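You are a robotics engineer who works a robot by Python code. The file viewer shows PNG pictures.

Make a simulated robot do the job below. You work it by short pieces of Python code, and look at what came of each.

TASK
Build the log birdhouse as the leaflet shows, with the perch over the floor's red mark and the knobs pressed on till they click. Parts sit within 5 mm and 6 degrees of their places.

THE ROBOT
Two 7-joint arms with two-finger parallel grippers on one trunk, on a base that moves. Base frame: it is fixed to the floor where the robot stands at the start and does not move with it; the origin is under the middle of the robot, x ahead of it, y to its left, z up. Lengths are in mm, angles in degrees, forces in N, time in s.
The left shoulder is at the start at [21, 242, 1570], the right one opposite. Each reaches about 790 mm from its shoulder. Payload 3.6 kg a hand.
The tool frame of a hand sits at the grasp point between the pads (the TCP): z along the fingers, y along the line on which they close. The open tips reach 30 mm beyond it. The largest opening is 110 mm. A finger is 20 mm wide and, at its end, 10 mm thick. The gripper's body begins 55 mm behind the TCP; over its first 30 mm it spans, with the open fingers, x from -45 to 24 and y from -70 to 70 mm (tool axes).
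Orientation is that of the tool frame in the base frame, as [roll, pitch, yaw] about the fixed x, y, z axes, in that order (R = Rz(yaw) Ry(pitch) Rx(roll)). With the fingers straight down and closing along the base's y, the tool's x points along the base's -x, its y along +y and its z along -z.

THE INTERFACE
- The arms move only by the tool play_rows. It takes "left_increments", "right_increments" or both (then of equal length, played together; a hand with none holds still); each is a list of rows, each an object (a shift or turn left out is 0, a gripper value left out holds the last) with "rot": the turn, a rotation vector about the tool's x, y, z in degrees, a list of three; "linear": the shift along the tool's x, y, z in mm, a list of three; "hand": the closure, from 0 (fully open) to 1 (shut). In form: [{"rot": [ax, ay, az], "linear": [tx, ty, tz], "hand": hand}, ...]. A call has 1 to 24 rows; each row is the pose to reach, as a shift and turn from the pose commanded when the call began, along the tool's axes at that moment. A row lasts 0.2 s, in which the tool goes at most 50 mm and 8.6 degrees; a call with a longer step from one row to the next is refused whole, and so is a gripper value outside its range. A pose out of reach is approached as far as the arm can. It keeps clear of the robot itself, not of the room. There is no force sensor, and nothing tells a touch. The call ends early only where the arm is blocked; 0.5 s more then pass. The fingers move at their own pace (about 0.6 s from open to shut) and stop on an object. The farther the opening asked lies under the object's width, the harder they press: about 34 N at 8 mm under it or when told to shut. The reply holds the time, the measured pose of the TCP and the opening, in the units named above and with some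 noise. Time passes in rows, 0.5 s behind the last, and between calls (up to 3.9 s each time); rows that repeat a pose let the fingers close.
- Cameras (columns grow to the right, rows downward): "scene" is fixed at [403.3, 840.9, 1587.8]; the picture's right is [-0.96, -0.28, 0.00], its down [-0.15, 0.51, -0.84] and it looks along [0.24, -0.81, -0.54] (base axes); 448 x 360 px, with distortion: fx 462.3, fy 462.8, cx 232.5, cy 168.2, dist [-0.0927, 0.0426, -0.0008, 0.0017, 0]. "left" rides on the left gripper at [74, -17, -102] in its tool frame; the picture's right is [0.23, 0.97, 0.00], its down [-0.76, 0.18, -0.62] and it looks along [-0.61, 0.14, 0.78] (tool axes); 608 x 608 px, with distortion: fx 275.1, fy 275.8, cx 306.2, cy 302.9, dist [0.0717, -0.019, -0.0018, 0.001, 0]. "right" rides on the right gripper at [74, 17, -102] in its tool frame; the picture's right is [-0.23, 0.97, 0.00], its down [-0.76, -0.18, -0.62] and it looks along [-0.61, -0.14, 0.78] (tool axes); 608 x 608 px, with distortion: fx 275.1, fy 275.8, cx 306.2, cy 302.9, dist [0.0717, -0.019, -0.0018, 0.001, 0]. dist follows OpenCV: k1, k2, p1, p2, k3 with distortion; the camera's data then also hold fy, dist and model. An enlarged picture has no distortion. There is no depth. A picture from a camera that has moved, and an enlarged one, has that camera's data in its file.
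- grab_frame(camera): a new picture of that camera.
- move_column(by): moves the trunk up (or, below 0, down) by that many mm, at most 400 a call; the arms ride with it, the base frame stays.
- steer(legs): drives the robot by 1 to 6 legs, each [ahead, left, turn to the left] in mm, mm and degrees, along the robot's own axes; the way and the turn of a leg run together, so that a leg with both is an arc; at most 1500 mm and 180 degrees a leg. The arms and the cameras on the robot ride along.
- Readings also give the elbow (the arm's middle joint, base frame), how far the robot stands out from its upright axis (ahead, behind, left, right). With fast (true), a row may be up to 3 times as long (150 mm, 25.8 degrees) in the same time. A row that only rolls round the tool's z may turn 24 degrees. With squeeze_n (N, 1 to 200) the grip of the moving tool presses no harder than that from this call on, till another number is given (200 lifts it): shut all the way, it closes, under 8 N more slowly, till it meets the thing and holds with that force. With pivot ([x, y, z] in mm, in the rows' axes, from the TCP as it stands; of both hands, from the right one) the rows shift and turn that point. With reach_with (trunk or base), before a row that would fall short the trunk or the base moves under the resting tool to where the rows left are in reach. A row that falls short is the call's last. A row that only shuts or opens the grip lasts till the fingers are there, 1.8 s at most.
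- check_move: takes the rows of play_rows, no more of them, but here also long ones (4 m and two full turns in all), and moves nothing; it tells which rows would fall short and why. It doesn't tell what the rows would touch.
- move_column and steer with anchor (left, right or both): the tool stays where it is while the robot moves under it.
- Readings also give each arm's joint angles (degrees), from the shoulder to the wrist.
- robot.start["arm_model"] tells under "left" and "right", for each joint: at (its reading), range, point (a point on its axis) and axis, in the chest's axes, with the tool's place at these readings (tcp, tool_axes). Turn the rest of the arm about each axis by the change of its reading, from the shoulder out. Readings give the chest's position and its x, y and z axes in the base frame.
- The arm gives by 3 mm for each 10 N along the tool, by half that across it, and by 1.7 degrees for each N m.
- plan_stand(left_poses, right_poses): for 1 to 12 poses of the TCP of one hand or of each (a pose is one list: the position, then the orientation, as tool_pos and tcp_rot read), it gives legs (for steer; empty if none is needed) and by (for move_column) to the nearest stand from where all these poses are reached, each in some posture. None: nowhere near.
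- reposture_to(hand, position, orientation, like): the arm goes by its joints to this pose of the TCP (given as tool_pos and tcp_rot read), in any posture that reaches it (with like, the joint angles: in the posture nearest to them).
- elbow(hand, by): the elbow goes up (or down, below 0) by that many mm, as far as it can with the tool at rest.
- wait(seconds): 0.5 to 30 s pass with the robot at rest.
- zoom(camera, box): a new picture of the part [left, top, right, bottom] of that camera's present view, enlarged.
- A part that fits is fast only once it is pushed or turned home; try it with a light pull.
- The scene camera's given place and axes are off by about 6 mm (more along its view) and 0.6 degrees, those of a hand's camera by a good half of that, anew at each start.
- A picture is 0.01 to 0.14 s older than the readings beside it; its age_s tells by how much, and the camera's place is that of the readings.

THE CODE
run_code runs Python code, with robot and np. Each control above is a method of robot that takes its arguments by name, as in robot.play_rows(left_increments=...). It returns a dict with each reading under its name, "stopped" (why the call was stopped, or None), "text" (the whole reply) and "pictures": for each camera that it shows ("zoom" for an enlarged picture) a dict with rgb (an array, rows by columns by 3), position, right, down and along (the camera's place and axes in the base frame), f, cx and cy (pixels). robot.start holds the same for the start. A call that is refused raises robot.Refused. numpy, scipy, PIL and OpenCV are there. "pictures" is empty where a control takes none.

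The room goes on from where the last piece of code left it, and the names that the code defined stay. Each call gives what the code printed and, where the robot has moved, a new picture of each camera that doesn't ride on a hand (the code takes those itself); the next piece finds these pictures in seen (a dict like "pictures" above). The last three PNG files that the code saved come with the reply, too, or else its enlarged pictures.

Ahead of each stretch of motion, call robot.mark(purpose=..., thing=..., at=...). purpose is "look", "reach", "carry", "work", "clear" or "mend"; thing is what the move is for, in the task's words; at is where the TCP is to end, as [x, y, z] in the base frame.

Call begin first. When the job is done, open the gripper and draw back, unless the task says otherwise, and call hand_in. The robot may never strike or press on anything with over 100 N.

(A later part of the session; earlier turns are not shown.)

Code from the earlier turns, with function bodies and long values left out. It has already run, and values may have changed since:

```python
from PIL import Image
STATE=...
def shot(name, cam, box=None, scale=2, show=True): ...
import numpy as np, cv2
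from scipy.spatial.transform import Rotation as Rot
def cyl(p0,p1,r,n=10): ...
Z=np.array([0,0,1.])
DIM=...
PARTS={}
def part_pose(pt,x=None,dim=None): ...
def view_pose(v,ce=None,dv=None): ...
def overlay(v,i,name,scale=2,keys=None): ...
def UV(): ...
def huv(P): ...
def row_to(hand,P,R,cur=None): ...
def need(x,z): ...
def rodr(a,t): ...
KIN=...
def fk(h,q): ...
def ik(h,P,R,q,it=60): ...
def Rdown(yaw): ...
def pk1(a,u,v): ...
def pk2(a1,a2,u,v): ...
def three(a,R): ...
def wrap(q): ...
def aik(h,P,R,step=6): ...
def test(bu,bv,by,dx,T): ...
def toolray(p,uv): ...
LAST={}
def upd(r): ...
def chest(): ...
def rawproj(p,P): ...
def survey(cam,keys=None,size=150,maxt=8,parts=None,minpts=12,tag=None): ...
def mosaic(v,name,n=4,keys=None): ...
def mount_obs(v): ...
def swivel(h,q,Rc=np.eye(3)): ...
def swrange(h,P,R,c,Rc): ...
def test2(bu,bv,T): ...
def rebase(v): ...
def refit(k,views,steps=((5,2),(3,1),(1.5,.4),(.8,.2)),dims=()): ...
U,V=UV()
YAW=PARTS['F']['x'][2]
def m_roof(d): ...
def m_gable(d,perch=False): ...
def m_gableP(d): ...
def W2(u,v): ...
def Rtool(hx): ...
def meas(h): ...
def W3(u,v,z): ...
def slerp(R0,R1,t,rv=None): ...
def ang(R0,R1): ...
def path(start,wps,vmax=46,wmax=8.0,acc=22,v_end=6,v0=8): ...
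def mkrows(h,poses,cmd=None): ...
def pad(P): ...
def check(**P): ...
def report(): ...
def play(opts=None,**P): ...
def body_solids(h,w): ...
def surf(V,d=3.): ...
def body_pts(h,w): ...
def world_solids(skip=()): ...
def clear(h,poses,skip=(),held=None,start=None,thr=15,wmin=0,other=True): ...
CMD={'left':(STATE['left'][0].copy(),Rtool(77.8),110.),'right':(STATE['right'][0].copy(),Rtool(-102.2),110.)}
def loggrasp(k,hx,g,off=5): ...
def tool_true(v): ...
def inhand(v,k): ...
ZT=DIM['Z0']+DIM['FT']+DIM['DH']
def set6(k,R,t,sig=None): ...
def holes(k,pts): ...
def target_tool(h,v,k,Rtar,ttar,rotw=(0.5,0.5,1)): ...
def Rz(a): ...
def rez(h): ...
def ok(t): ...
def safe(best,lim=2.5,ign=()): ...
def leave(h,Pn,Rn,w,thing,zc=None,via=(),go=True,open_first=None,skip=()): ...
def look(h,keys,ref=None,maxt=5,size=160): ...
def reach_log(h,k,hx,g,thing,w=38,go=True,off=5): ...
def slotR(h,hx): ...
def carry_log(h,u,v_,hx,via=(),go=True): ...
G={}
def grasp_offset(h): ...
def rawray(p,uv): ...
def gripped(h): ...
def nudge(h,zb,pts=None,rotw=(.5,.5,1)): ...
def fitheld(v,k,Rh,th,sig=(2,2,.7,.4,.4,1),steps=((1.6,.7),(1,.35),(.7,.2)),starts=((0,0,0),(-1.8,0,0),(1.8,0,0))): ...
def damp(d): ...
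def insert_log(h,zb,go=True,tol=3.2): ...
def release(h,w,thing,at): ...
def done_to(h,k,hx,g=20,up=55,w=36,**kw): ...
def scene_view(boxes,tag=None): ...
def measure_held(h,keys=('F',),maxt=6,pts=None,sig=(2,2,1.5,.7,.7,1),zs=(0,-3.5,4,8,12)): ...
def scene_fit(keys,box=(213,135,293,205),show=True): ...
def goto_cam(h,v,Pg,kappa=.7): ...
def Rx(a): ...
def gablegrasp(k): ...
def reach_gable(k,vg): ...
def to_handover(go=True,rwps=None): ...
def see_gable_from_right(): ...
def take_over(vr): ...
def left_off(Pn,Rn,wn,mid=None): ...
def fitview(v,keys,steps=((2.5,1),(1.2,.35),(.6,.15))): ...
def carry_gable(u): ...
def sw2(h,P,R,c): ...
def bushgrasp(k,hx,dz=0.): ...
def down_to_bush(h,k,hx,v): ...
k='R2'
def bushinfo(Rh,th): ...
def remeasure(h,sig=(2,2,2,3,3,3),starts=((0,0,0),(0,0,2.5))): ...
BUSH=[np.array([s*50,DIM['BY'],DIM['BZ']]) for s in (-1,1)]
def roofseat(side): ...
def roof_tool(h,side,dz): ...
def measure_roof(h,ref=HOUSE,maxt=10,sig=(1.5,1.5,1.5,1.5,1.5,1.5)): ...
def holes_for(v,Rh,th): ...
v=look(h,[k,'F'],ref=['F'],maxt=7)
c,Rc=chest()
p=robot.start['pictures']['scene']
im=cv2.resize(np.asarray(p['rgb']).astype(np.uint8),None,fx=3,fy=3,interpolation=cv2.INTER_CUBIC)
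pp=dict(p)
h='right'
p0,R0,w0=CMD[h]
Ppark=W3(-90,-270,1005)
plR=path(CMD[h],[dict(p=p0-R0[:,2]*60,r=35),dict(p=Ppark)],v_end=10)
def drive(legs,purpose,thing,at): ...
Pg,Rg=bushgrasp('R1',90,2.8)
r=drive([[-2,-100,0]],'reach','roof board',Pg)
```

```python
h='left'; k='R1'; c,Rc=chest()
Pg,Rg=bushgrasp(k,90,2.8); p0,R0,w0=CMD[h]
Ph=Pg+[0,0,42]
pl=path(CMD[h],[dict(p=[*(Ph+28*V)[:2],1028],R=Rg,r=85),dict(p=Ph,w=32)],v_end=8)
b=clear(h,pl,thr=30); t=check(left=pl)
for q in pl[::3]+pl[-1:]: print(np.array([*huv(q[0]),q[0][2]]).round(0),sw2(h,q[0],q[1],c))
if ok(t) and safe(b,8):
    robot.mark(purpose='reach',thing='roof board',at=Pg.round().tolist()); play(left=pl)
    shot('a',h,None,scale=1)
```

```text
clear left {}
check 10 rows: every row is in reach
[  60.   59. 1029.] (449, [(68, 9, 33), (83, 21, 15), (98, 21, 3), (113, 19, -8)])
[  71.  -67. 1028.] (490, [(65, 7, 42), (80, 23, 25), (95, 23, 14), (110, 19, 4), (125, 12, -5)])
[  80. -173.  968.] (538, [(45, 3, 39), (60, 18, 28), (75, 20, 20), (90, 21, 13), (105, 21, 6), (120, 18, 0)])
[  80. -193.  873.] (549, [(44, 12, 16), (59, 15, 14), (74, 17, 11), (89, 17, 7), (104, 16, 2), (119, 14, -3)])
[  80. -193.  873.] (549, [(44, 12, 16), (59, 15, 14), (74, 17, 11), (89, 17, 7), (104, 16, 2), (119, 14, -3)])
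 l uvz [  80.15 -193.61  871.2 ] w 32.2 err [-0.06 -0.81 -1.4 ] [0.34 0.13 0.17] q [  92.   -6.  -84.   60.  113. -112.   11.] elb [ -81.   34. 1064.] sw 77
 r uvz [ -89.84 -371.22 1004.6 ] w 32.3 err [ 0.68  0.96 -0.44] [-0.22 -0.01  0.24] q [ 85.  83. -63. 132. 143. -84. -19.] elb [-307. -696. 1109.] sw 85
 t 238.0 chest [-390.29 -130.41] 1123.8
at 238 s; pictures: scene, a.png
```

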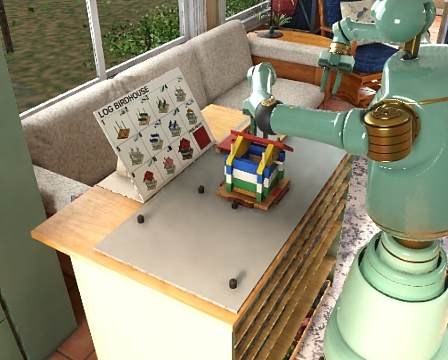

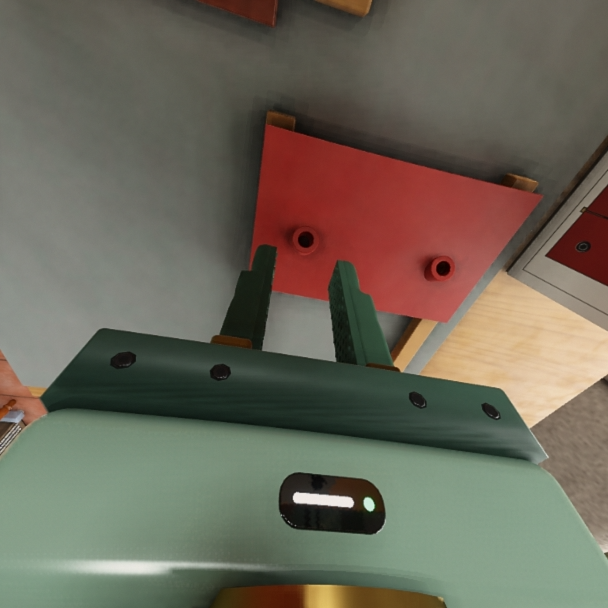

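```python
v=look(h,[k],ref=[k],maxt=5); Rh,th=inhand(v,k); bushinfo(Rh,th)
R,t=tool_true(v); Pg,Rg=bushgrasp(k,90,2.6)
Pc=goto_cam(h,v,Pg); dR=Rg@R.T; print('rot corr',np.degrees(Rot.from_matrix(dR).as_rotvec()),'shift',Pc-CMD[h][0])
Rcmd=dR@CMD[h][1]
sol,D=aik(h,Rc.T@(Pg-c),Rc.T@Rg,step=4)
print([(round(swivel(h,x[1],Rc)),np.array([*huv(c+Rc@x[2]),(c+Rc@x[2])[2]]).round(0)) for x in sol if x[1][5]<0 and x[1][2]<20 and x[1][1]<115 and 66<swivel(h,x[1],Rc)<84])
pl=path(CMD[h],[dict(p=Pc+[0,0,16],R=Rcmd,w=30,r=6),dict(p=Pc,v=6)],v_end=3)
b=clear(h,pl,thr=30); t=check(left=pl)
```

```text
view dv [-0.04 -0.12 -0.09 -0.65  2.06 -0.22] n 240 med 0.07
 bush top in hand [ 0.64  0.96 67.52] surface z 73.23 normal [ 0.01 -0.   -1.  ] ridge dir [-0.  1. -0.]
rot corr [-0.3  -0.01 -0.09] shift [  0.59  -1.59 -41.32]
[(70, array([ -81.,   48., 1025.])), (74, array([ -78.,   49., 1033.])), (78, array([ -76.,   50., 1040.])), (82, array([ -74.,   51., 1048.]))]
clear left {('hand', 'R1'): (3.0, 5), ('hand', 'rail'): (12.8, 5), ('hand', 'table'): (24.8, 5), ('hand', 'GP'): (29.8, 5), ('hand', 'R2'): (29.0, 5)}
check 5 rows: every row is in reach
at 238 s; pictures: scene, 803_zoom.png, 804_zoom.png, 805_zoom.png
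```

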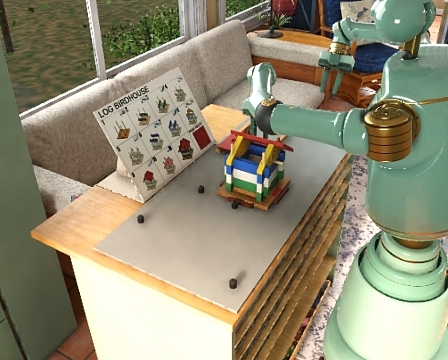

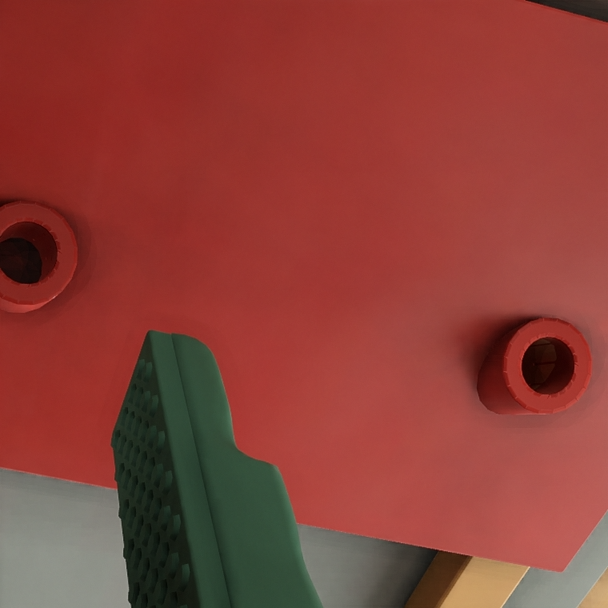

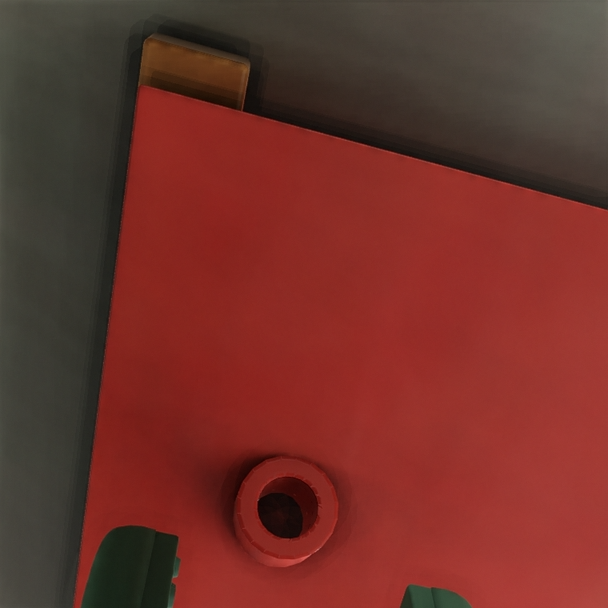

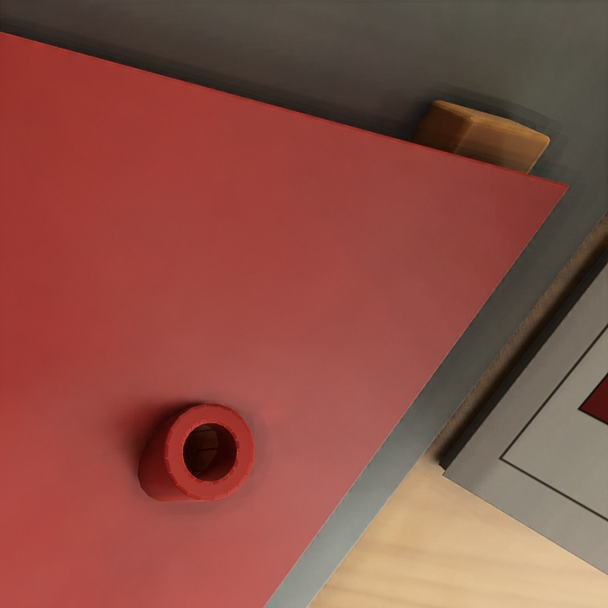

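```python
Pc=Pc-[0,0,.8]
pl=path(CMD[h],[dict(p=Pc+[0,0,16],R=Rcmd,w=30,r=6),dict(p=Pc,v=6)],v_end=3)
robot.mark(purpose='reach',thing='roof board',at=Pg.round().tolist()); play(rezero=False,left=pl)
v=look(h,[k],ref=[k],maxt=5); Rh,th=inhand(v,k); bushinfo(Rh,th); G[h]=dict(k=k,thing='roof board',Rh=Rh,th=th,view=v)
shot('a',h,[240,215,380,320]);
```

```text
l uvz [  81.31 -192.84  830.8 ] w 30.3 err [0.66 1.52 0.74] [0.01 0.08 0.26] q [  87.   -6.  -84.   57.  107. -107.    7.] elb [ -87.   35. 1038.] sw 75
 r uvz [ -90.03 -371.27 1004.7 ] w 32.3 err [ 0.48  0.96 -0.34] [-0.22 -0.01  0.24] q [ 85.  83. -63. 132. 143. -84. -19.] elb [-307. -696. 1109.] sw 85
 t 239.3 chest [-390.49 -130.45] 1123.9
 view dv [-0.04 -0.09 -0.16  0.22  1.55 -0.08] n 214 med 0.08
 bush top in hand [ 0.7  -1.14 27.26] surface z 32.97 normal [-0.01  0.   -1.  ] ridge dir [-0.  1.  0.]
at 239 s; pictures: scene, a.png
```

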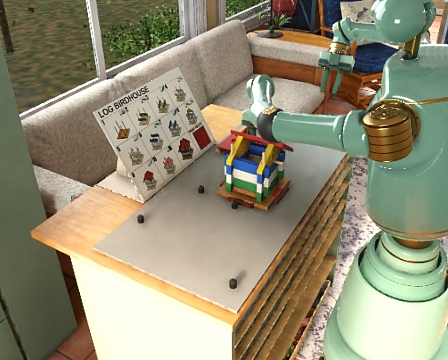

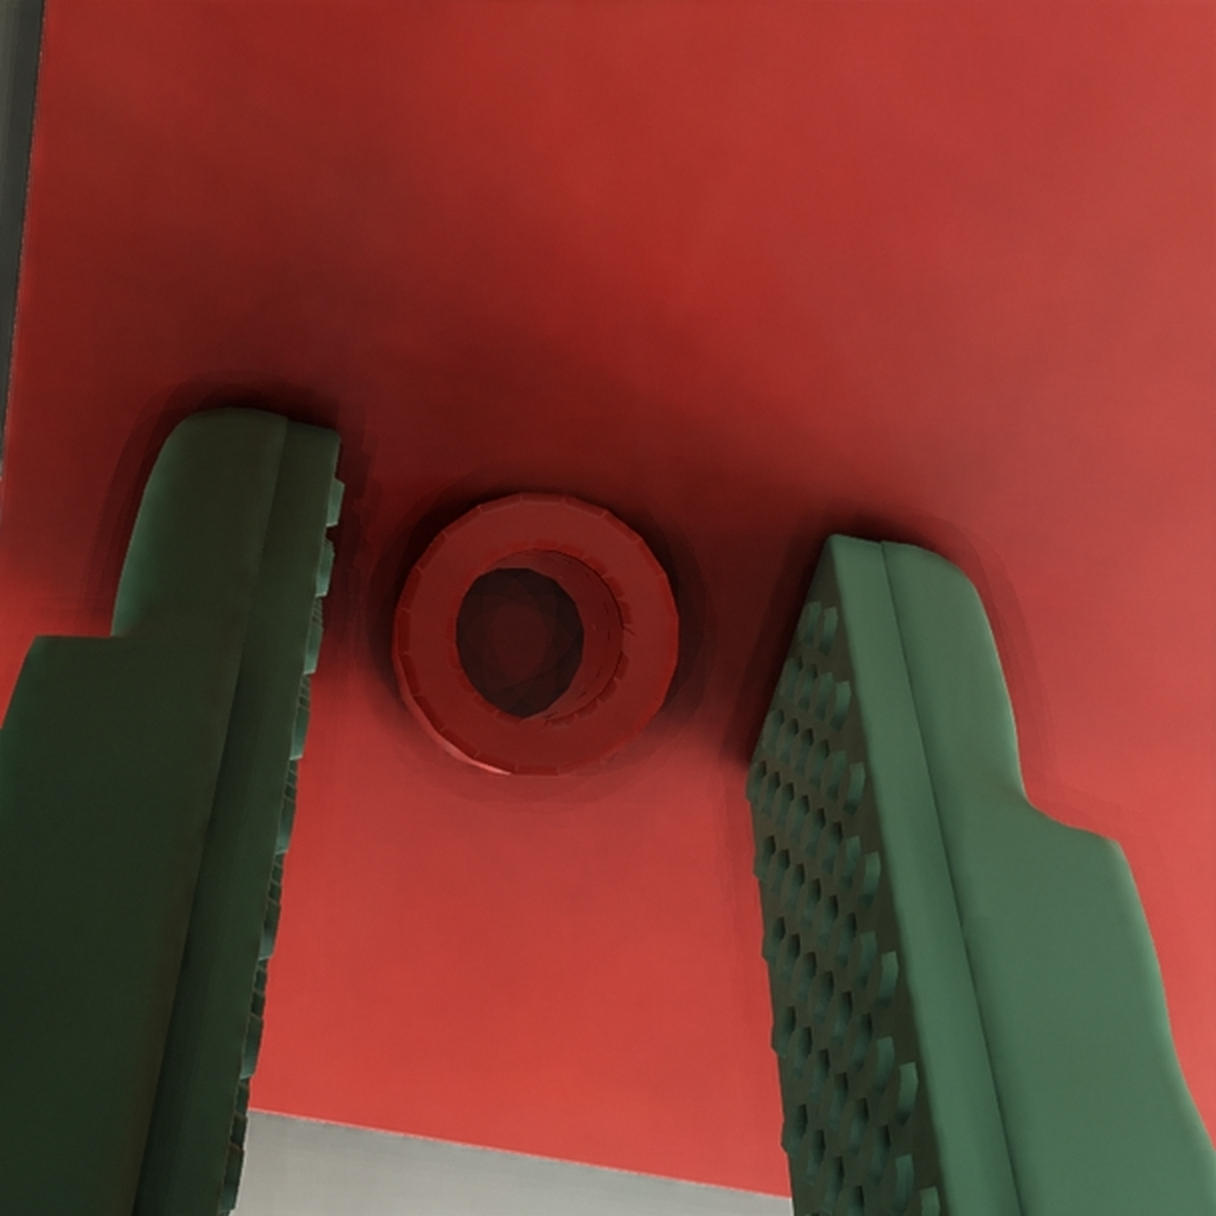

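```python
p0,R0,w0=CMD[h]
robot.mark(purpose='reach',thing='roof board',at=STATE[h][0].round().tolist())
play(rezero=False,left=[(p0-[0,0,.5],R0,0.)])
PARTS[k]['held']=True
v=remeasure(h,sig=(2,2,2,1.5,1.5,2),starts=((0,0,0),(0,1.2,0))); g=G[h]; g['Rh'],g['th']=g['Rh2'],g['th2']
shot('a',h,[240,215,380,320]);
```

```text
l uvz [  80.89 -192.83  831.  ] w 17.0 err [0.26 1.62 1.44] [-0.09  0.1   0.26] q [  87.   -6.  -84.   57.  107. -107.    6.] elb [ -87.   35. 1038.] sw 75
 r uvz [ -90.32 -370.92 1004.8 ] w 32.3 err [ 0.28  1.36 -0.24] [-0.24 -0.09  0.18] q [ 85.  83. -63. 131. 143. -84. -19.] elb [-307. -696. 1109.] sw 85
 t 239.9 chest [-390.43 -131.16] 1124.8
 view: no reference
 in hand [56.43 50.24 42.73] [0.26 0.29 0.36] score 152/192
 bush top in hand [ 0.72 -0.03 27.02] surface z 32.73 normal [-0.01  0.01 -1.  ] ridge dir [-0.01  1.    0.01]
at 240 s; pictures: scene, a.png
```

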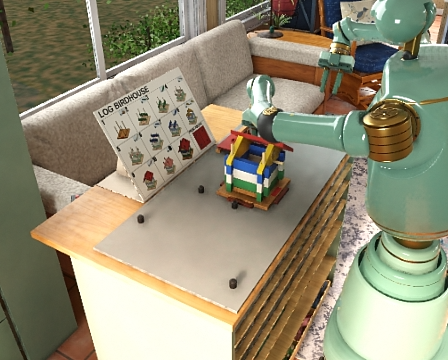

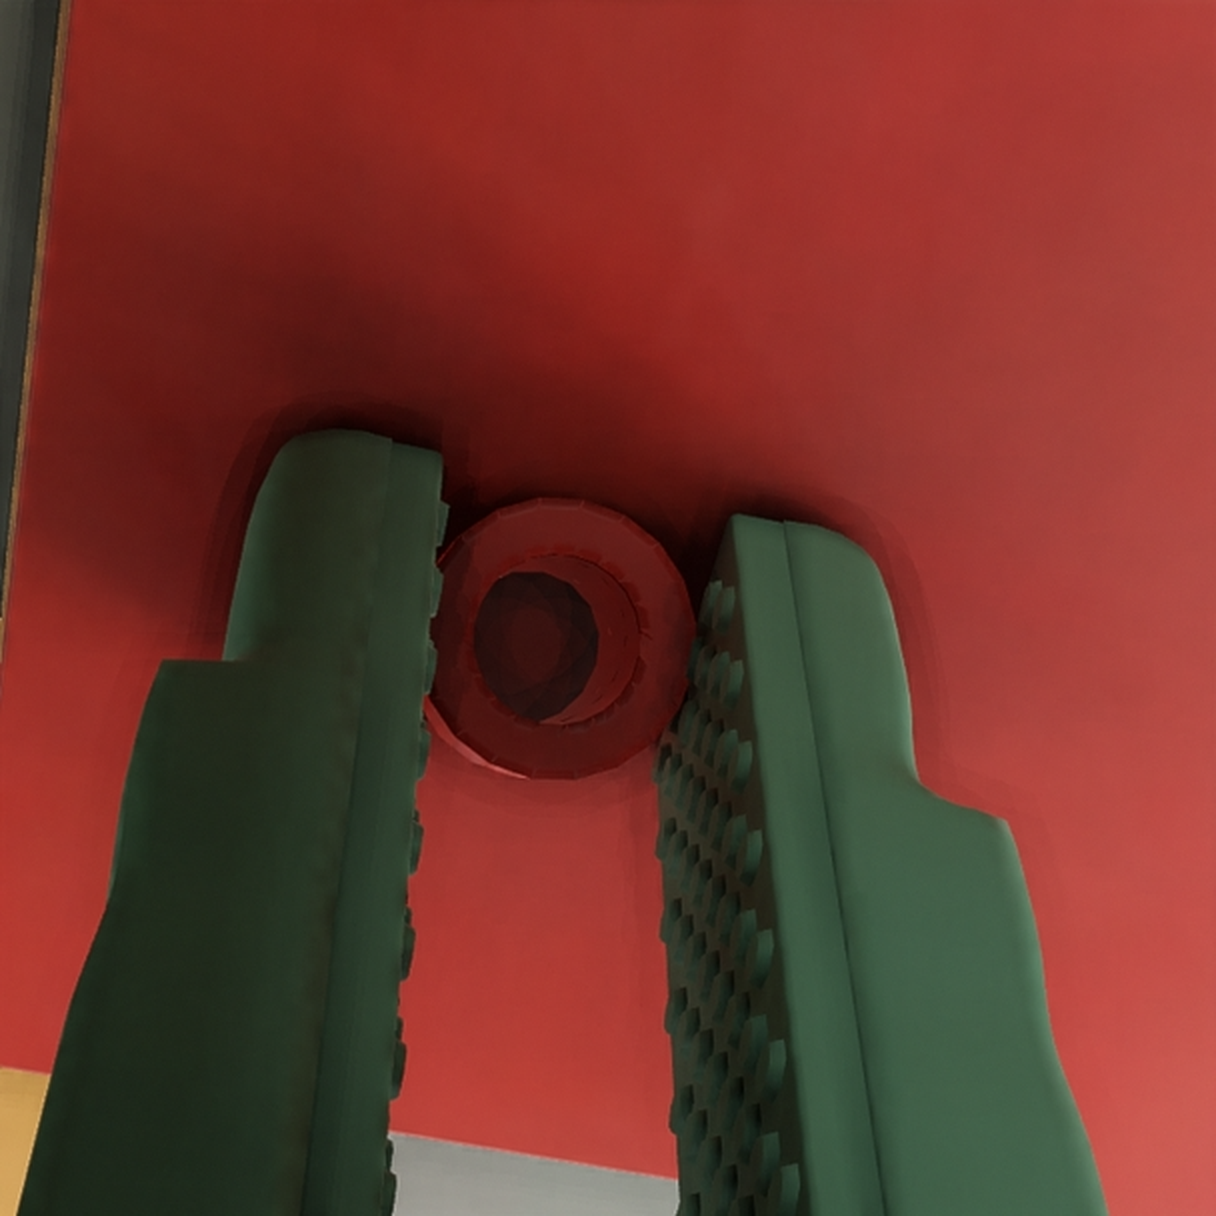

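```python
c,Rc=chest(); rez(h); p0,R0,_=CMD[h]
Pt,Rt=roof_tool(h,1,46); print(huv(Pt),Pt[2])
Rp0=R0@g['Rh']
def Rpose(psi,tau): return Rz(psi)@Rp0@Rx(tau)@g['Rh'].T
print(ang(Rpose(180,35),Rt))
wp=[dict(p=p0+[0,0,20],v=7,r=0),dict(p=p0+[0,0,115],R=Rpose(12,0),r=50),dict(p=W3(78,-160,1030),R=Rpose(60,3),r=50),dict(p=W3(62,-30,1040),R=Rpose(135,16),r=50),dict(p=Pt+[0,0,22],R=Rt,r=16),dict(p=Pt,v=7)]
pl=path(CMD[h],wp,vmax=32,wmax=7.5,acc=8,v_end=4,v0=2.5)
b=clear(h,pl[3:],start=pl[2],skip=[k],held=(k,g['Rh'],g['th']),wmin=17,thr=30); t=check(left=pl)
for q in pl[::3]+pl[-1:]: print(np.array([*huv(q[0]),q[0][2]]).round(0),sw2(h,q[0],q[1],c))
print(KIN['left']['rg'])
```

```text
[50.14 65.85] 997.2901204352736
0.6614730031934398
clear left {('held', 'rail'): (20.7, 1), ('held', 'R2'): (10.7, 22), ('held', 'F'): (7.3, 31), ('hand', 'F'): (25.7, 31)}
check 34 rows: every row is in reach
[  81. -193.  836.] (554, [(44, 12, 9), (59, 15, 8), (74, 17, 6), (89, 17, 3), (104, 15, 0), (119, 13, -5)])
[  81. -193.  859.] (551, [(44, 12, 14), (59, 15, 13), (74, 17, 10), (89, 17, 6), (104, 16, 2), (119, 13, -3)])
[  81. -191.  932.] (546, [(44, 11, 39), (59, 15, 34), (74, 17, 29), (89, 18, 23), (104, 17, 17), (119, 15, 10)])
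[  80. -177.  986.] (545, [(50, 5, 73), (65, 17, 62), (80, 19, 54), (95, 19, 46), (110, 18, 39)])
[  77. -157. 1017.] (543, [(56, 0, 102), (71, 20, 86), (86, 22, 76), (101, 19, 67), (116, 12, 59)])
[  74. -127. 1032.] (535, [(63, 4, 121), (78, 18, 105), (93, 16, 94), (108, 11, 84), (123, 3, 75)])
[  69.  -90. 1035.] (521, [(65, 9, 140), (80, 14, 123), (95, 12, 111), (110, 6, 101)])
[  65.  -51. 1037.] (505, [(62, 7, 160), (77, 12, 142), (92, 10, 130), (107, 5, 119)])
[  60.  -10. 1034.] (483, [(59, 0, 171), (74, 14, 156), (89, 12, 144), (104, 6, 133)])
[  54.   33. 1026.] (456, [(41, 8, -163), (71, 7, 164), (86, 16, 153), (101, 10, 142), (116, 0, 129)])
[  51.   62. 1016.] (436, [(43, 4, -168), (78, 8, 163), (93, 16, 152), (108, 8, 140)])
[ 50.  66. 997.] (432, [(44, 0, -171), (79, 10, 162), (94, 19, 151), (109, 10, 139)])
[ 50.  66. 997.] (432, [(44, 0, -171), (79, 10, 162), (94, 19, 151), (109, 10, 139)])
[[ -66.  170.]
 [ -23.  147.]
 [-147.  147.]
 [   2.  144.]
 [-164.  164.]
 [-164.  164.]
 [-172.  172.]]
at 240 s; pictures: scene
```

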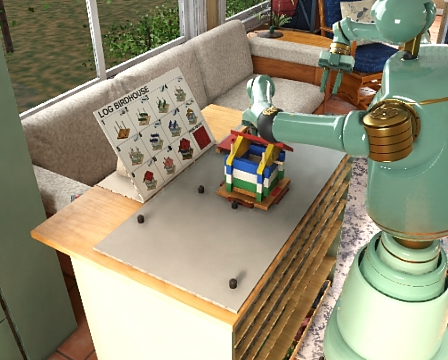

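```python
wp=[dict(p=p0+[0,0,18],v=7,r=0),dict(p=p0+[0,0,115],R=Rpose(12,0),r=50),dict(p=W3(78,-160,1032),R=Rpose(60,3),r=50),dict(p=W3(62,-30,1050),R=Rpose(135,14),r=50),dict(p=Pt+[0,0,26],R=Rt,r=18),dict(p=Pt,v=7)]
pl=path(CMD[h],wp,vmax=34,wmax=8,acc=8,v_end=4,v0=2.5)
b=clear(h,pl[3:],start=pl[2],skip=[k],held=(k,g['Rh'],g['th']),wmin=17,thr=30); t=check(left=pl)
n1=max(len(pl)-24,9); print(len(pl),n1,pl[n1-1][0][2])
if ok(t) and safe(b,6):
    robot.mark(purpose='carry',thing='roof board',at=Pt.round().tolist())
    play(rezero=False,left=pl[:n1]); v=remeasure(h)
```

```text
clear left {('held', 'rail'): (21.4, 1), ('held', 'R2'): (14.1, 30), ('held', 'F'): (7.3, 30), ('hand', 'F'): (25.7, 30)}
check 33 rows: every row is in reach
33 9 978.2753135759003
 l uvz [  80.04 -180.61  976.8 ] w 17.0 err [ 0.17 -0.42 -1.48] [0.31 0.18 0.25] q [ 106.   -4.  -86.   61.  132. -120.   46.] elb [ -78.   44. 1140.] sw 88
 r uvz [ -90.27 -371.12 1004.2 ] w 32.3 err [ 0.28  1.16 -0.84] [-0.22 -0.01  0.24] q [ 85.  83. -63. 132. 143. -84. -19.] elb [-309. -696. 1111.] sw 85
 t 242.2 chest [-389.88 -130.42] 1124.2
 view: no reference
 in hand [56.26 50.22 43.06] [-0.17 -0.14 -0.11] score 166/198
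 bush top in hand [ 0.48  0.01 27.36] surface z 33.07 normal [-0.01  0.   -1.  ] ridge dir [-0.01  1.    0.  ]
at 242 s; pictures: scene, 825_zoom.png, 826_zoom.png, 827_zoom.png
```

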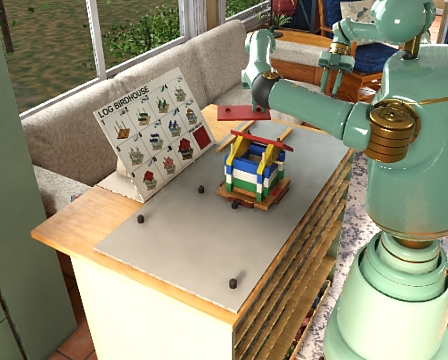

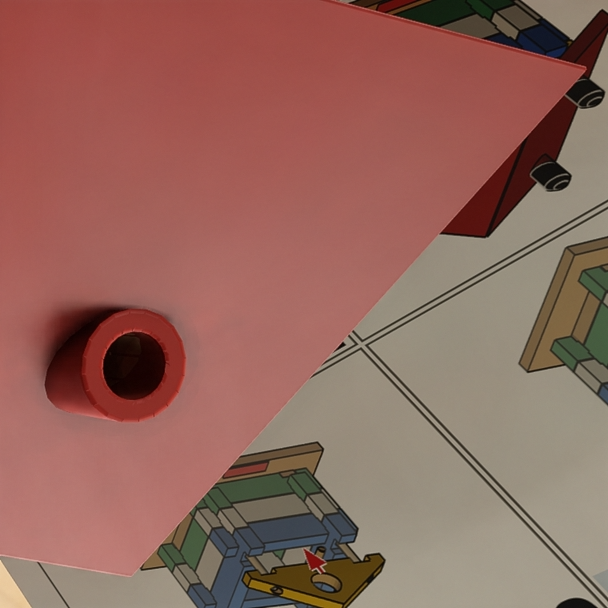

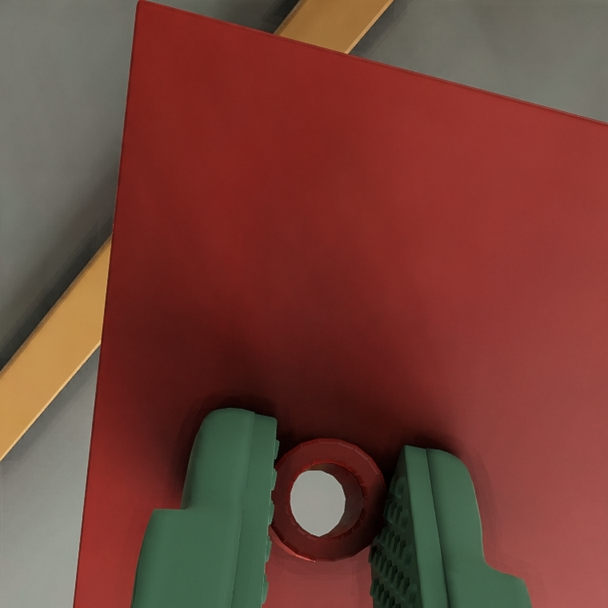

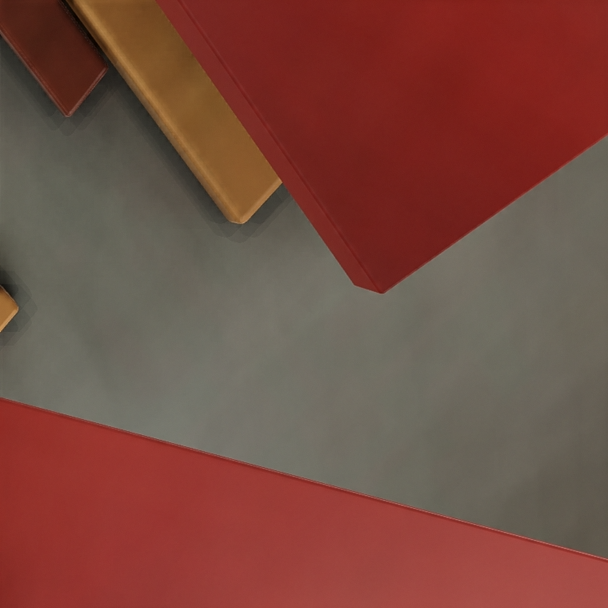

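```python
g['Rh'],g['th']=g['Rh2'],g['th2']
t=check(left=pl[n1:])
if ok(t):
    robot.mark(purpose='carry',thing='roof board',at=Pt.round().tolist())
    play(rezero=False,left=pl[n1:]); print(LAST['left_grip_width'])
    shot('a',h,None,scale=1)
    v=measure_roof(h,ref=['F','R2']); mosaic(v,'b.png',6)
```

```text
check 24 rows: every row is in reach
 l uvz [ 48.32  65.43 996.8 ] w 17.0 err [-1.87 -0.01 -0.49] [ 0.37  0.33 -0.  ] q [ 124.   53. -111.  100.  149.  -74.  146.] elb [-189.  329. 1185.] sw 101
 r uvz [ -90.33 -371.33 1004.2 ] w 32.3 err [ 0.18  0.96 -0.84] [-0.22 -0.01  0.24] q [ 85.  83. -63. 132. 143. -84. -19.] elb [-309. -696. 1111.] sw 85
 t 247.8 chest [-389.88 -130.42] 1124.2
17.0
 view dv [-0.03 -0.03 -0.12  0.88 -0.14  0.33] n 245 med 0.07
 in hand [56.27 50.27 42.95] [0.11 0.2  0.03] score 159/193
 bush top in hand [ 0.47  0.06 27.35] surface z 33.06 normal [-0.01  0.01 -1.  ] ridge dir [-0.01  1.    0.01]
 bush tops [array([ 48.88,  49.75, 974.74]), array([-51.11,  49.91, 975.56])] 
 hole bottoms [array([ 48.72,  49.82, 955.24]), array([-51.28,  49.98, 956.06])]
at 248 s; pictures: scene, a.png
```

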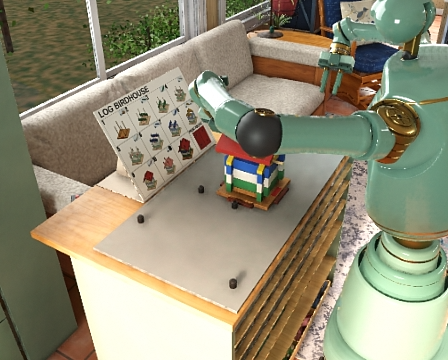

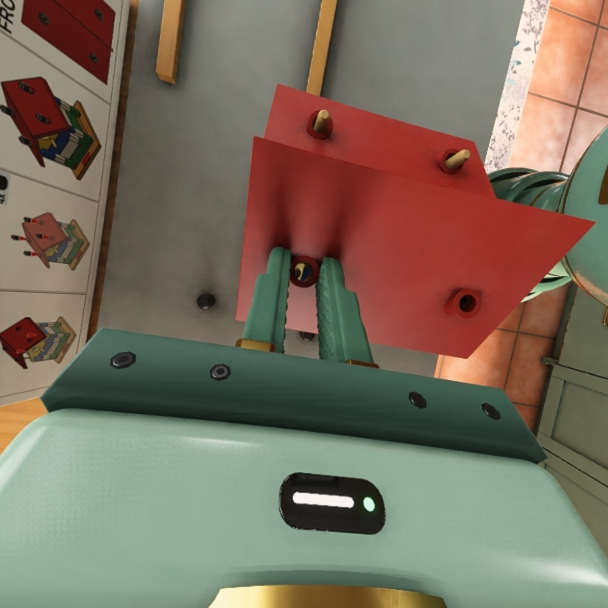

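```python
def zoomov(v,box,name,keys=None,scale=2):
    p=shot('zz',v['cam'],box,show=False); v2=dict(v,tiles=[p]); v2.pop('full',None); rebase(v2); return overlay(v2,0,name,scale,keys)
im=np.concatenate([cv2.resize(zoomov(v,b_,None),None,fx=.6,fy=.6,interpolation=cv2.INTER_AREA) for b_ in ([275,242,335,302],[290,95,350,155])],1); Image.fromarray(im).save('b.png')
P=np.array([W3(50,50,ZT)+2.4*np.array([np.cos(t),np.sin(t),0]) for t in np.linspace(0,6.28,30)])
p=shot('zz',h,[275,242,335,302],show=False); v2=dict(v,tiles=[p]); v2.pop('full',None); rebase(v2); o,Rc_=view_pose(v2); q=(P-o)@Rc_; uv=q[:,:2]/q[:,2:]*p['f']+[p['cx'],p['cy']]
im=np.asarray(p['rgb']).astype(np.uint8).copy()
for a in uv: cv2.circle(im,(int(a[0]),int(a[1])),1,(0,255,255),-1)
Image.fromarray(im).save('a.png')
```

```text
at 248 s; pictures: b.png, a.png
```

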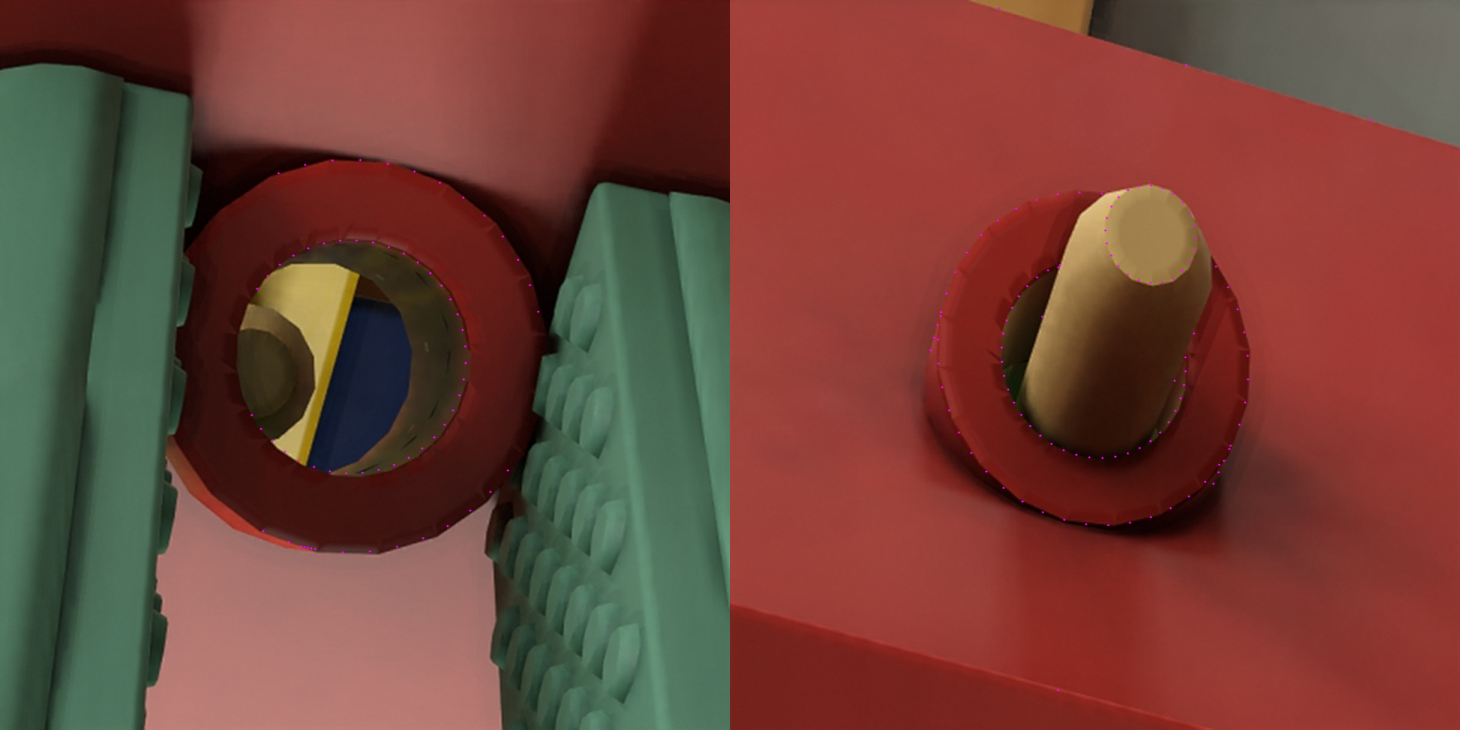

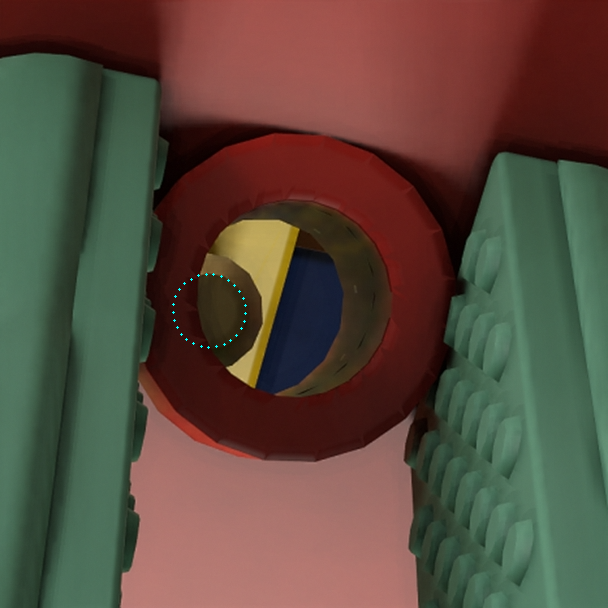

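```python
Rp,tp=roofseat(1); g.update(Rp=Rp,tp=tp); p0=CMD[h][0]
Pa,Ra=target_tool(h,v,k,Rp,tp+[0,0,38]+.3*V,(.7,.7,1))
d=Pa-p0; tr=STATE[h][0]-p0; Pa[:2]=p0[:2]+.9*d[:2]+.35*tr[:2]; print(Pa-p0)
pl=[(np.array([*(p0+(Pa-p0)*a)[:2],p0[2]-dz]),slerp(CMD[h][1],Ra,a),0.) for a,dz in ((.6,3.5),(1,7.5),(1,11.5),(1,15.5),(1,19))]
robot.mark(purpose='carry',thing='roof board',at=(p0-[0,0,46]).round().tolist())
play(rezero=False,left=pl)
v=measure_roof(h,ref=['F','R2']); zoomov(v,[275,242,335,302],'a.png',scale=1);
```

```text
corr uvz [ 0.92  0.63 -7.44] rot [-0.22 -0.29  0.09]
[ 0.28  0.37 -7.44]
 l uvz [ 48.51  65.06 978.7 ] w 17.0 err [-2.04 -0.78  0.41] [0.08 0.14 0.2 ] q [ 122.   54. -111.  101.  147.  -71.  145.] elb [-188.  328. 1175.] sw 101
 r uvz [ -90.35 -371.24 1004.2 ] w 32.3 err [ 0.18  1.06 -0.84] [-0.22 -0.01  0.24] q [ 85.  83. -63. 132. 143. -84. -19.] elb [-309. -696. 1111.] sw 85
 t 249.2 chest [-389.88 -130.42] 1124.2
 view dv [ 0.05 -0.02 -0.08  0.6   0.81  0.46] n 246 med 0.07
 in hand [56.13 50.32 43.27] [-0.1  -0.14  0.02] score 160/198
 bush top in hand [ 0.41  0.08 27.52] surface z 33.23 normal [-0.01  0.   -1.  ] ridge dir [-0.01  1.    0.  ]
 bush tops [array([ 48.82,  50.21, 956.71]), array([-51.18,  49.97, 956.88])] 
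 hole bottoms [array([ 48.78,  50.29, 937.21]), array([-51.22,  50.05, 937.38])]
at 249 s; pictures: scene, a.png
```

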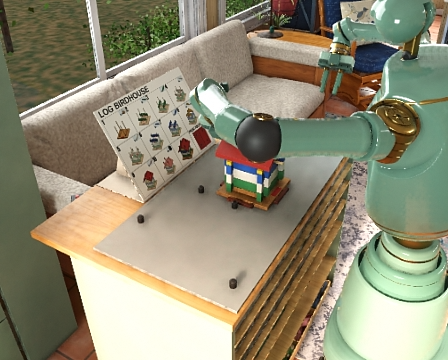

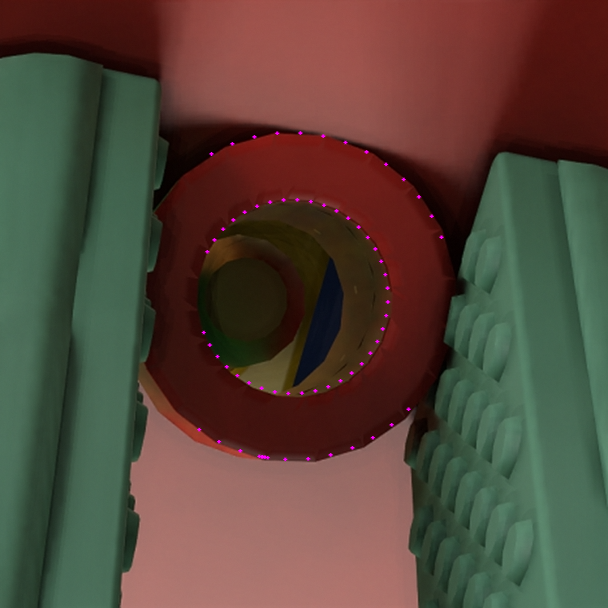

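```python
p0,R0,_=CMD[h]
Pb=p0-[0,0,27.6]+1.0*U+.3*V
pl=path(CMD[h],[dict(p=p0+1.0*U-[0,0,8],r=3,v=8),dict(p=Pb,v=9)],acc=6,v0=5,v_end=3)
robot.mark(purpose='carry',thing='roof board',at=Pb.round().tolist())
play(rezero=False,left=pl)
v=measure_roof(h,ref=['F','R2']); shot('a',h,None,scale=1);
```

```text
l uvz [ 49.72  66.06 950.9 ] w 17.0 err [-1.69 -0.14  0.21] [-0.02  0.16  0.3 ] q [ 120.   53. -114.  101.  145.  -67.  142.] elb [-187.  329. 1168.] sw 103
 r uvz [ -90.3  -371.02 1004.6 ] w 32.3 err [ 0.28  1.26 -0.44] [-0.24 -0.09  0.18] q [ 85.  83. -63. 132. 143. -84. -19.] elb [-310. -696. 1108.] sw 85
 t 250.4 chest [-388.7  -130.66] 1123.0
 view dv [ 0.08 -0.04 -0.22  0.46  0.54  0.04] n 310 med 0.07
 in hand [56.22 50.26 43.02] [-0.09 -0.02  0.02] score 137/172
 bush top in hand [ 0.47  0.02 27.38] surface z 33.09 normal [-0.01  0.   -1.  ] ridge dir [-0.01  1.    0.  ]
 bush tops [array([ 50.06,  51.07, 928.64]), array([-49.94,  50.91, 928.77])] 
 hole bottoms [array([ 50.04,  51.08, 909.14]), array([-49.96,  50.93, 909.27])]
at 250 s; pictures: scene, a.png
```

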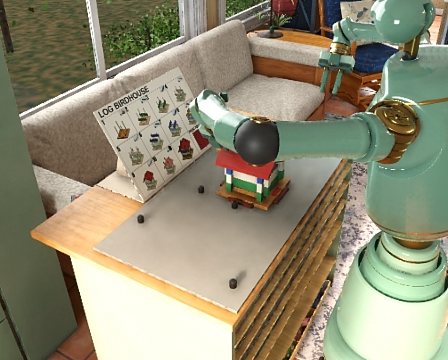

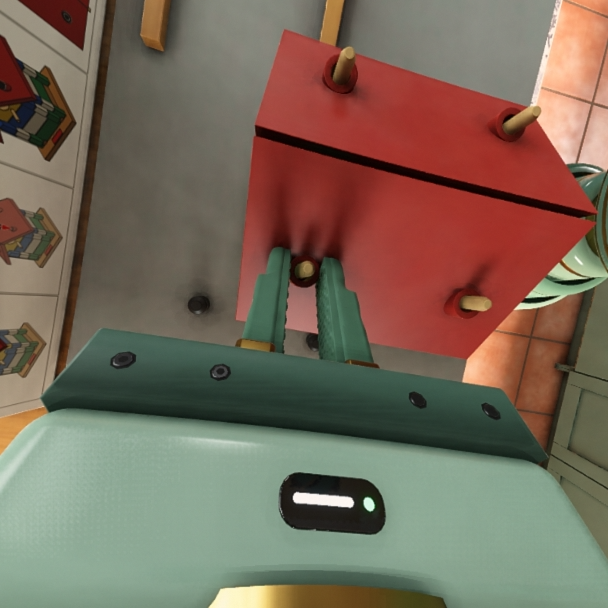

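```python
print(release(h,32,'roof board',CMD[h][0]))
set6(k,*roofseat(1),(1.5,1.5,2,1.5,1.5,1.5)); PARTS[k]['x'][:3]+=1.1*V-[0,0,1]
v=look(h,[k,'F','R2'],ref=['F','R2'],maxt=8); refit(k,[v],((2,.8),(1,.3),(.6,.15))); print(holes(k,BUSH)); vR1=v
c,Rc=chest()
def Rk(psi,lam):
    # tool x heading psi (house frame); wrist leaning lam toward tool +x
    return Rtool(YAW+psi)@Rot.from_euler('y',-lam,degrees=True).as_matrix()
print(ang(Rk(270,-35),CMD[h][1]))
def best(P,R,c=c):
    sol,D=aik('left',Rc.T@(P-c),Rc.T@R,step=5)
    ss=[(round(x[0]),round(swivel('left',x[1],Rc)),int(x[1][6])) for x in sol if x[1][5]<0 and x[1][1]<115 and x[1][2]<20]
    ss=[s for s in ss if 65<s[1]<112]
    return (round(D),max(ss)) if ss else (round(D),None)
KN={kk:part_pose(PARTS[kk])[1] for kk in ('K1','K2','K3','K4')}
for lam,psi in ((-35,270),(-25,270),(-25,255),(-15,270),(0,270),(20,90),(0,90),(-20,90)):
    R=Rk(psi,lam); print('psi',psi,'lam',lam)
    for nm,P in list(KN.items())+[(str((a,b_)),W3(a,b_,928.5)) for a in (50,-50) for b_ in (50,-50)]:
        print('    ',nm,best(P+[0,0,6]-33*R[:,2],R),end='')
    print()
```

```text
l uvz [ 49.75  65.45 951.2 ] w 32.1 err [-1.79 -0.74  0.51] [-0.02  0.16  0.1 ] q [ 120.   54. -114.  101.  145.  -67.  141.] elb [-187.  331. 1167.] sw 103
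 r uvz [ -90.06 -371.17 1004.3 ] w 32.3 err [ 0.48  1.06 -0.74] [-0.22 -0.01  0.24] q [ 85.  83. -63. 132. 143. -84. -19.] elb [-310. -695. 1110.] sw 85
 t 251.0 chest [-388.58 -130.73] 1123.0
True
 view dv [-0.02  0.08 -0.1   1.07  2.04 -0.07] n 312 med 0.08
n 192 med 0.07 in.3 0.96
R1 [ 662.27 -297.01  947.26   -0.19   -0.14   -0.02] [0.09 0.1  0.32 0.22 0.17 0.05]
[array([ 50.16,  51.36, 928.33]), array([-49.84,  51.39, 928.01])]
0.5263783168083448
psi 270 lam -35
     K1 (490, (10, 111, 89))     K2 (428, (38, 91, 132))     K3 (539, (40, 67, 132))     K4 (675, None)     (50, 50) (428, (22, 95, 147))     (50, -50) (424, (21, 110, 147))     (-50, 50) (330, (19, 102, 149))     (-50, -50) (324, (7, 108, 165))
psi 270 lam -25
     K1 (456, (26, 105, 100))     K2 (412, (31, 102, 140))     K3 (528, (37, 88, 134))     K4 (655, None)     (50, 50) (425, (22, 108, 149))     (50, -50) (429, (10, 109, 161))     (-50, 50) (325, (14, 110, 158))     (-50, -50) (330, (15, 66, -157))
psi 255 lam -25
     K1 (467, (23, 108, 88))     K2 (434, (39, 92, 131))     K3 (551, (41, 69, 126))     K4 (675, None)     (50, 50) (449, (22, 88, 148))     (50, -50) (453, (21, 104, 147))     (-50, 50) (349, (23, 105, 145))     (-50, -50) (355, (13, 107, 159))
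psi 270 lam -15
     K1 (423, (39, 104, 109))     K2 (401, (19, 109, 152))     K3 (520, (33, 105, 138))     K4 (638, None)     (50, 50) (424, (13, 111, 159))     (50, -50) (437, (9, 67, -163))     (-50, 50) (325, (14, 68, -157))     (-50, -50) (341, (22, 75, -150))
psi 270 lam 0
     K1 (377, (30, 108, 126))     K2 (394, None)     K3 (517, (19, 111, 152))     K4 (616, None)     (50, 50) (429, (19, 68, -153))     (50, -50) (454, (25, 70, -147))     (-50, 50) (331, (19, 86, -152))     (-50, -50) (363, (27, 88, -142))
psi 90 lam 20
     K1 (440, (32, 107, -77))     K2 (406, (37, 100, -31))     K3 (523, (52, 67, -33))     K4 (646, None)     (50, 50) (424, (33, 82, -7))     (50, -50) (432, (39, 73, 8))     (-50, 50) (324, (18, 109, -14))     (-50, -50) (335, (20, 111, 2))
psi 90 lam 0
     K1 (377, (30, 108, -53))     K2 (394, (34, 99, -4))     K3 (517, (56, 81, -18))     K4 (616, None)     (50, 50) (429, (32, 93, 6))     (50, -50) (454, (32, 95, 14))     (-50, 50) (331, (19, 111, 9))     (-50, -50) (363, (27, 108, 22))
psi 90 lam -20
     K1 (331, (19, 108, -24))     K2 (404, (37, 100, 17))     K3 (528, (46, 92, -4))     K4 (599, (21, 107, -57))     (50, 50) (445, (27, 111, 15))     (50, -50) (486, (22, 107, 24))     (-50, 50) (352, (24, 109, 33))     (-50, -50) (402, (19, 111, 39))
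at 251 s; pictures: scene, 861_zoom.png, 862_zoom.png, 863_zoom.png
```

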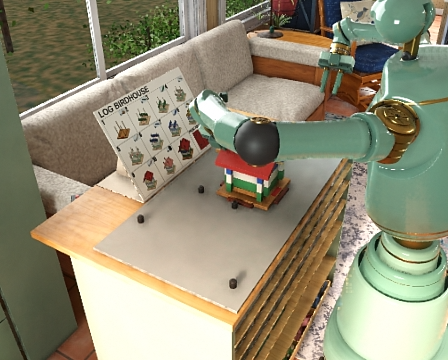

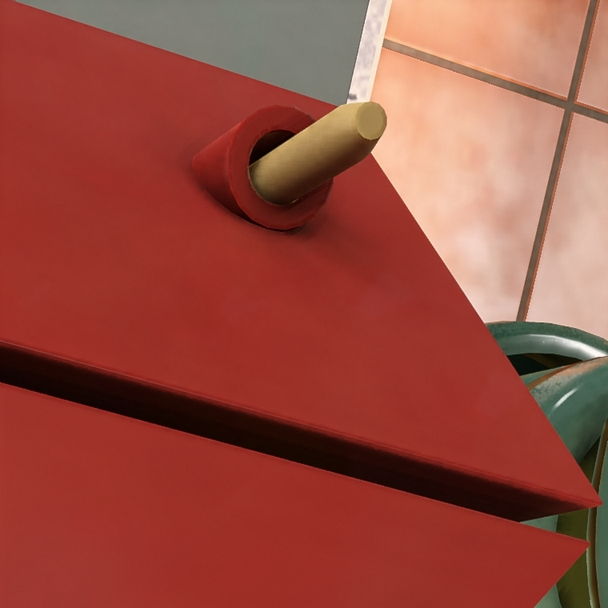

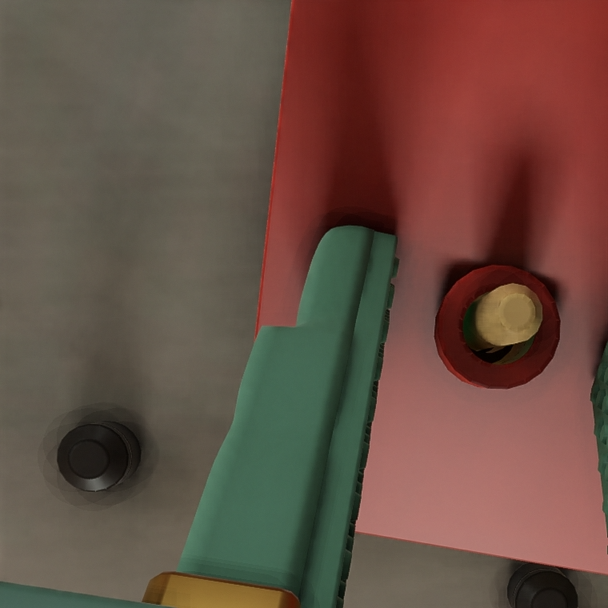

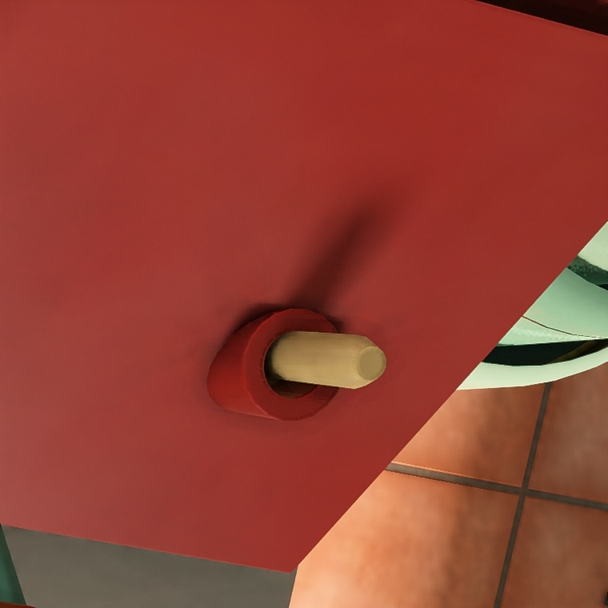

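```python
def m_knob(d):
    return dict(edges=[],circles=[(np.array([0,0,d['KH']]),d['KT'],Z),(np.array([0,0,d['KS']]),d['KR'],Z),(np.array([0,0,.3]),d['KR'],Z)],cyls=[(np.array([0,0,0.]),np.array([0,0,d['KS']]),d['KR'])],
       solids=[np.concatenate([cyl([0,0,0],[0,0,d['KS']],d['KR'],20),cyl([0,0,0],[0,0,d['KH']],d['KT'],20)])])
DIM.setdefault('KS',15.8)
print({kk:(PARTS[kk]['model'],PARTS[kk]['x']) for kk in KN})
def knob_th(lam):
    if lam==0: return np.array([2.,0,37.5])
    a=np.radians(-lam); return np.array([-4,0,33.])-5*np.array([np.sin(a),0,-np.cos(a)])
def knobgrasp(k,psi,lam):
    R=Rk(psi,lam); return part_pose(PARTS[k])[1]-R@knob_th(lam),R
for lam in (-22,-25,-28):
    Pg,Rg=knobgrasp('K2',270,lam); print(lam,huv(Pg),Pg[2],best(Pg,Rg),best(W3(-50,50,950)-Rg@knob_th(lam),Rg))
    clear(h,[(Pg,Rg,32.)],start=(Pg-45*Rg[:,2],Rg,32.),thr=35)
shot('a',h,[178,284,218,324],scale=1);
```

```text
{'K1': ('m_knob', array([613.15, 115.09,   0.04])), 'K2': ('m_knob', array([ 694.4 , -182.32,    0.12])), 'K3': ('m_knob', array([ 813.57, -228.3 ,   -0.  ])), 'K4': ('m_knob', array([928.04, -44.52,  -0.07]))}
-22 [  5.76 124.11] 813.0622296720359 (408, (28, 106, 144)) (327, (8, 108, 164))
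clear left {('hand', 'K2'): (7.2, 1), ('hand', 'F'): (18.7, 1), ('hand', 'R1'): (15.0, 1), ('hand', 'table'): (5.5, 1), ('hand', 'cleat'): (7.6, 1), ('hand', 'G1'): (31.8, 1), ('hand', 'G3'): (31.8, 1), ('hand', 'W1'): (31.8, 1), ('hand', 'W4'): (31.8, 1), ('hand', 'B4'): (28.5, 1), ('hand', 'GP'): (28.6, 1)}
-25 [  5.76 125.78] 812.5653661168404 (411, (31, 102, 141)) (327, (12, 108, 159))
clear left {('hand', 'K2'): (7.2, 1), ('hand', 'F'): (19.1, 1), ('hand', 'table'): (5.2, 1), ('hand', 'cleat'): (8.0, 1), ('hand', 'R1'): (22.8, 1), ('hand', 'G1'): (32.2, 1), ('hand', 'G3'): (32.2, 1), ('hand', 'W1'): (32.2, 1), ('hand', 'W4'): (32.2, 1), ('hand', 'B4'): (32.0, 1), ('hand', 'GP'): (31.4, 1)}
-28 [  5.76 127.42] 811.9818929131563 (415, (36, 103, 136)) (328, (15, 109, 154))
clear left {('hand', 'K2'): (7.2, 1), ('hand', 'F'): (19.6, 1), ('hand', 'table'): (4.8, 1), ('hand', 'cleat'): (8.5, 1), ('hand', 'G1'): (32.7, 1), ('hand', 'G3'): (32.7, 1), ('hand', 'W1'): (32.7, 1), ('hand', 'W4'): (32.7, 1), ('hand', 'GP'): (34.5, 1), ('hand', 'R1'): (30.6, 1)}
at 251 s; pictures: a.png
```

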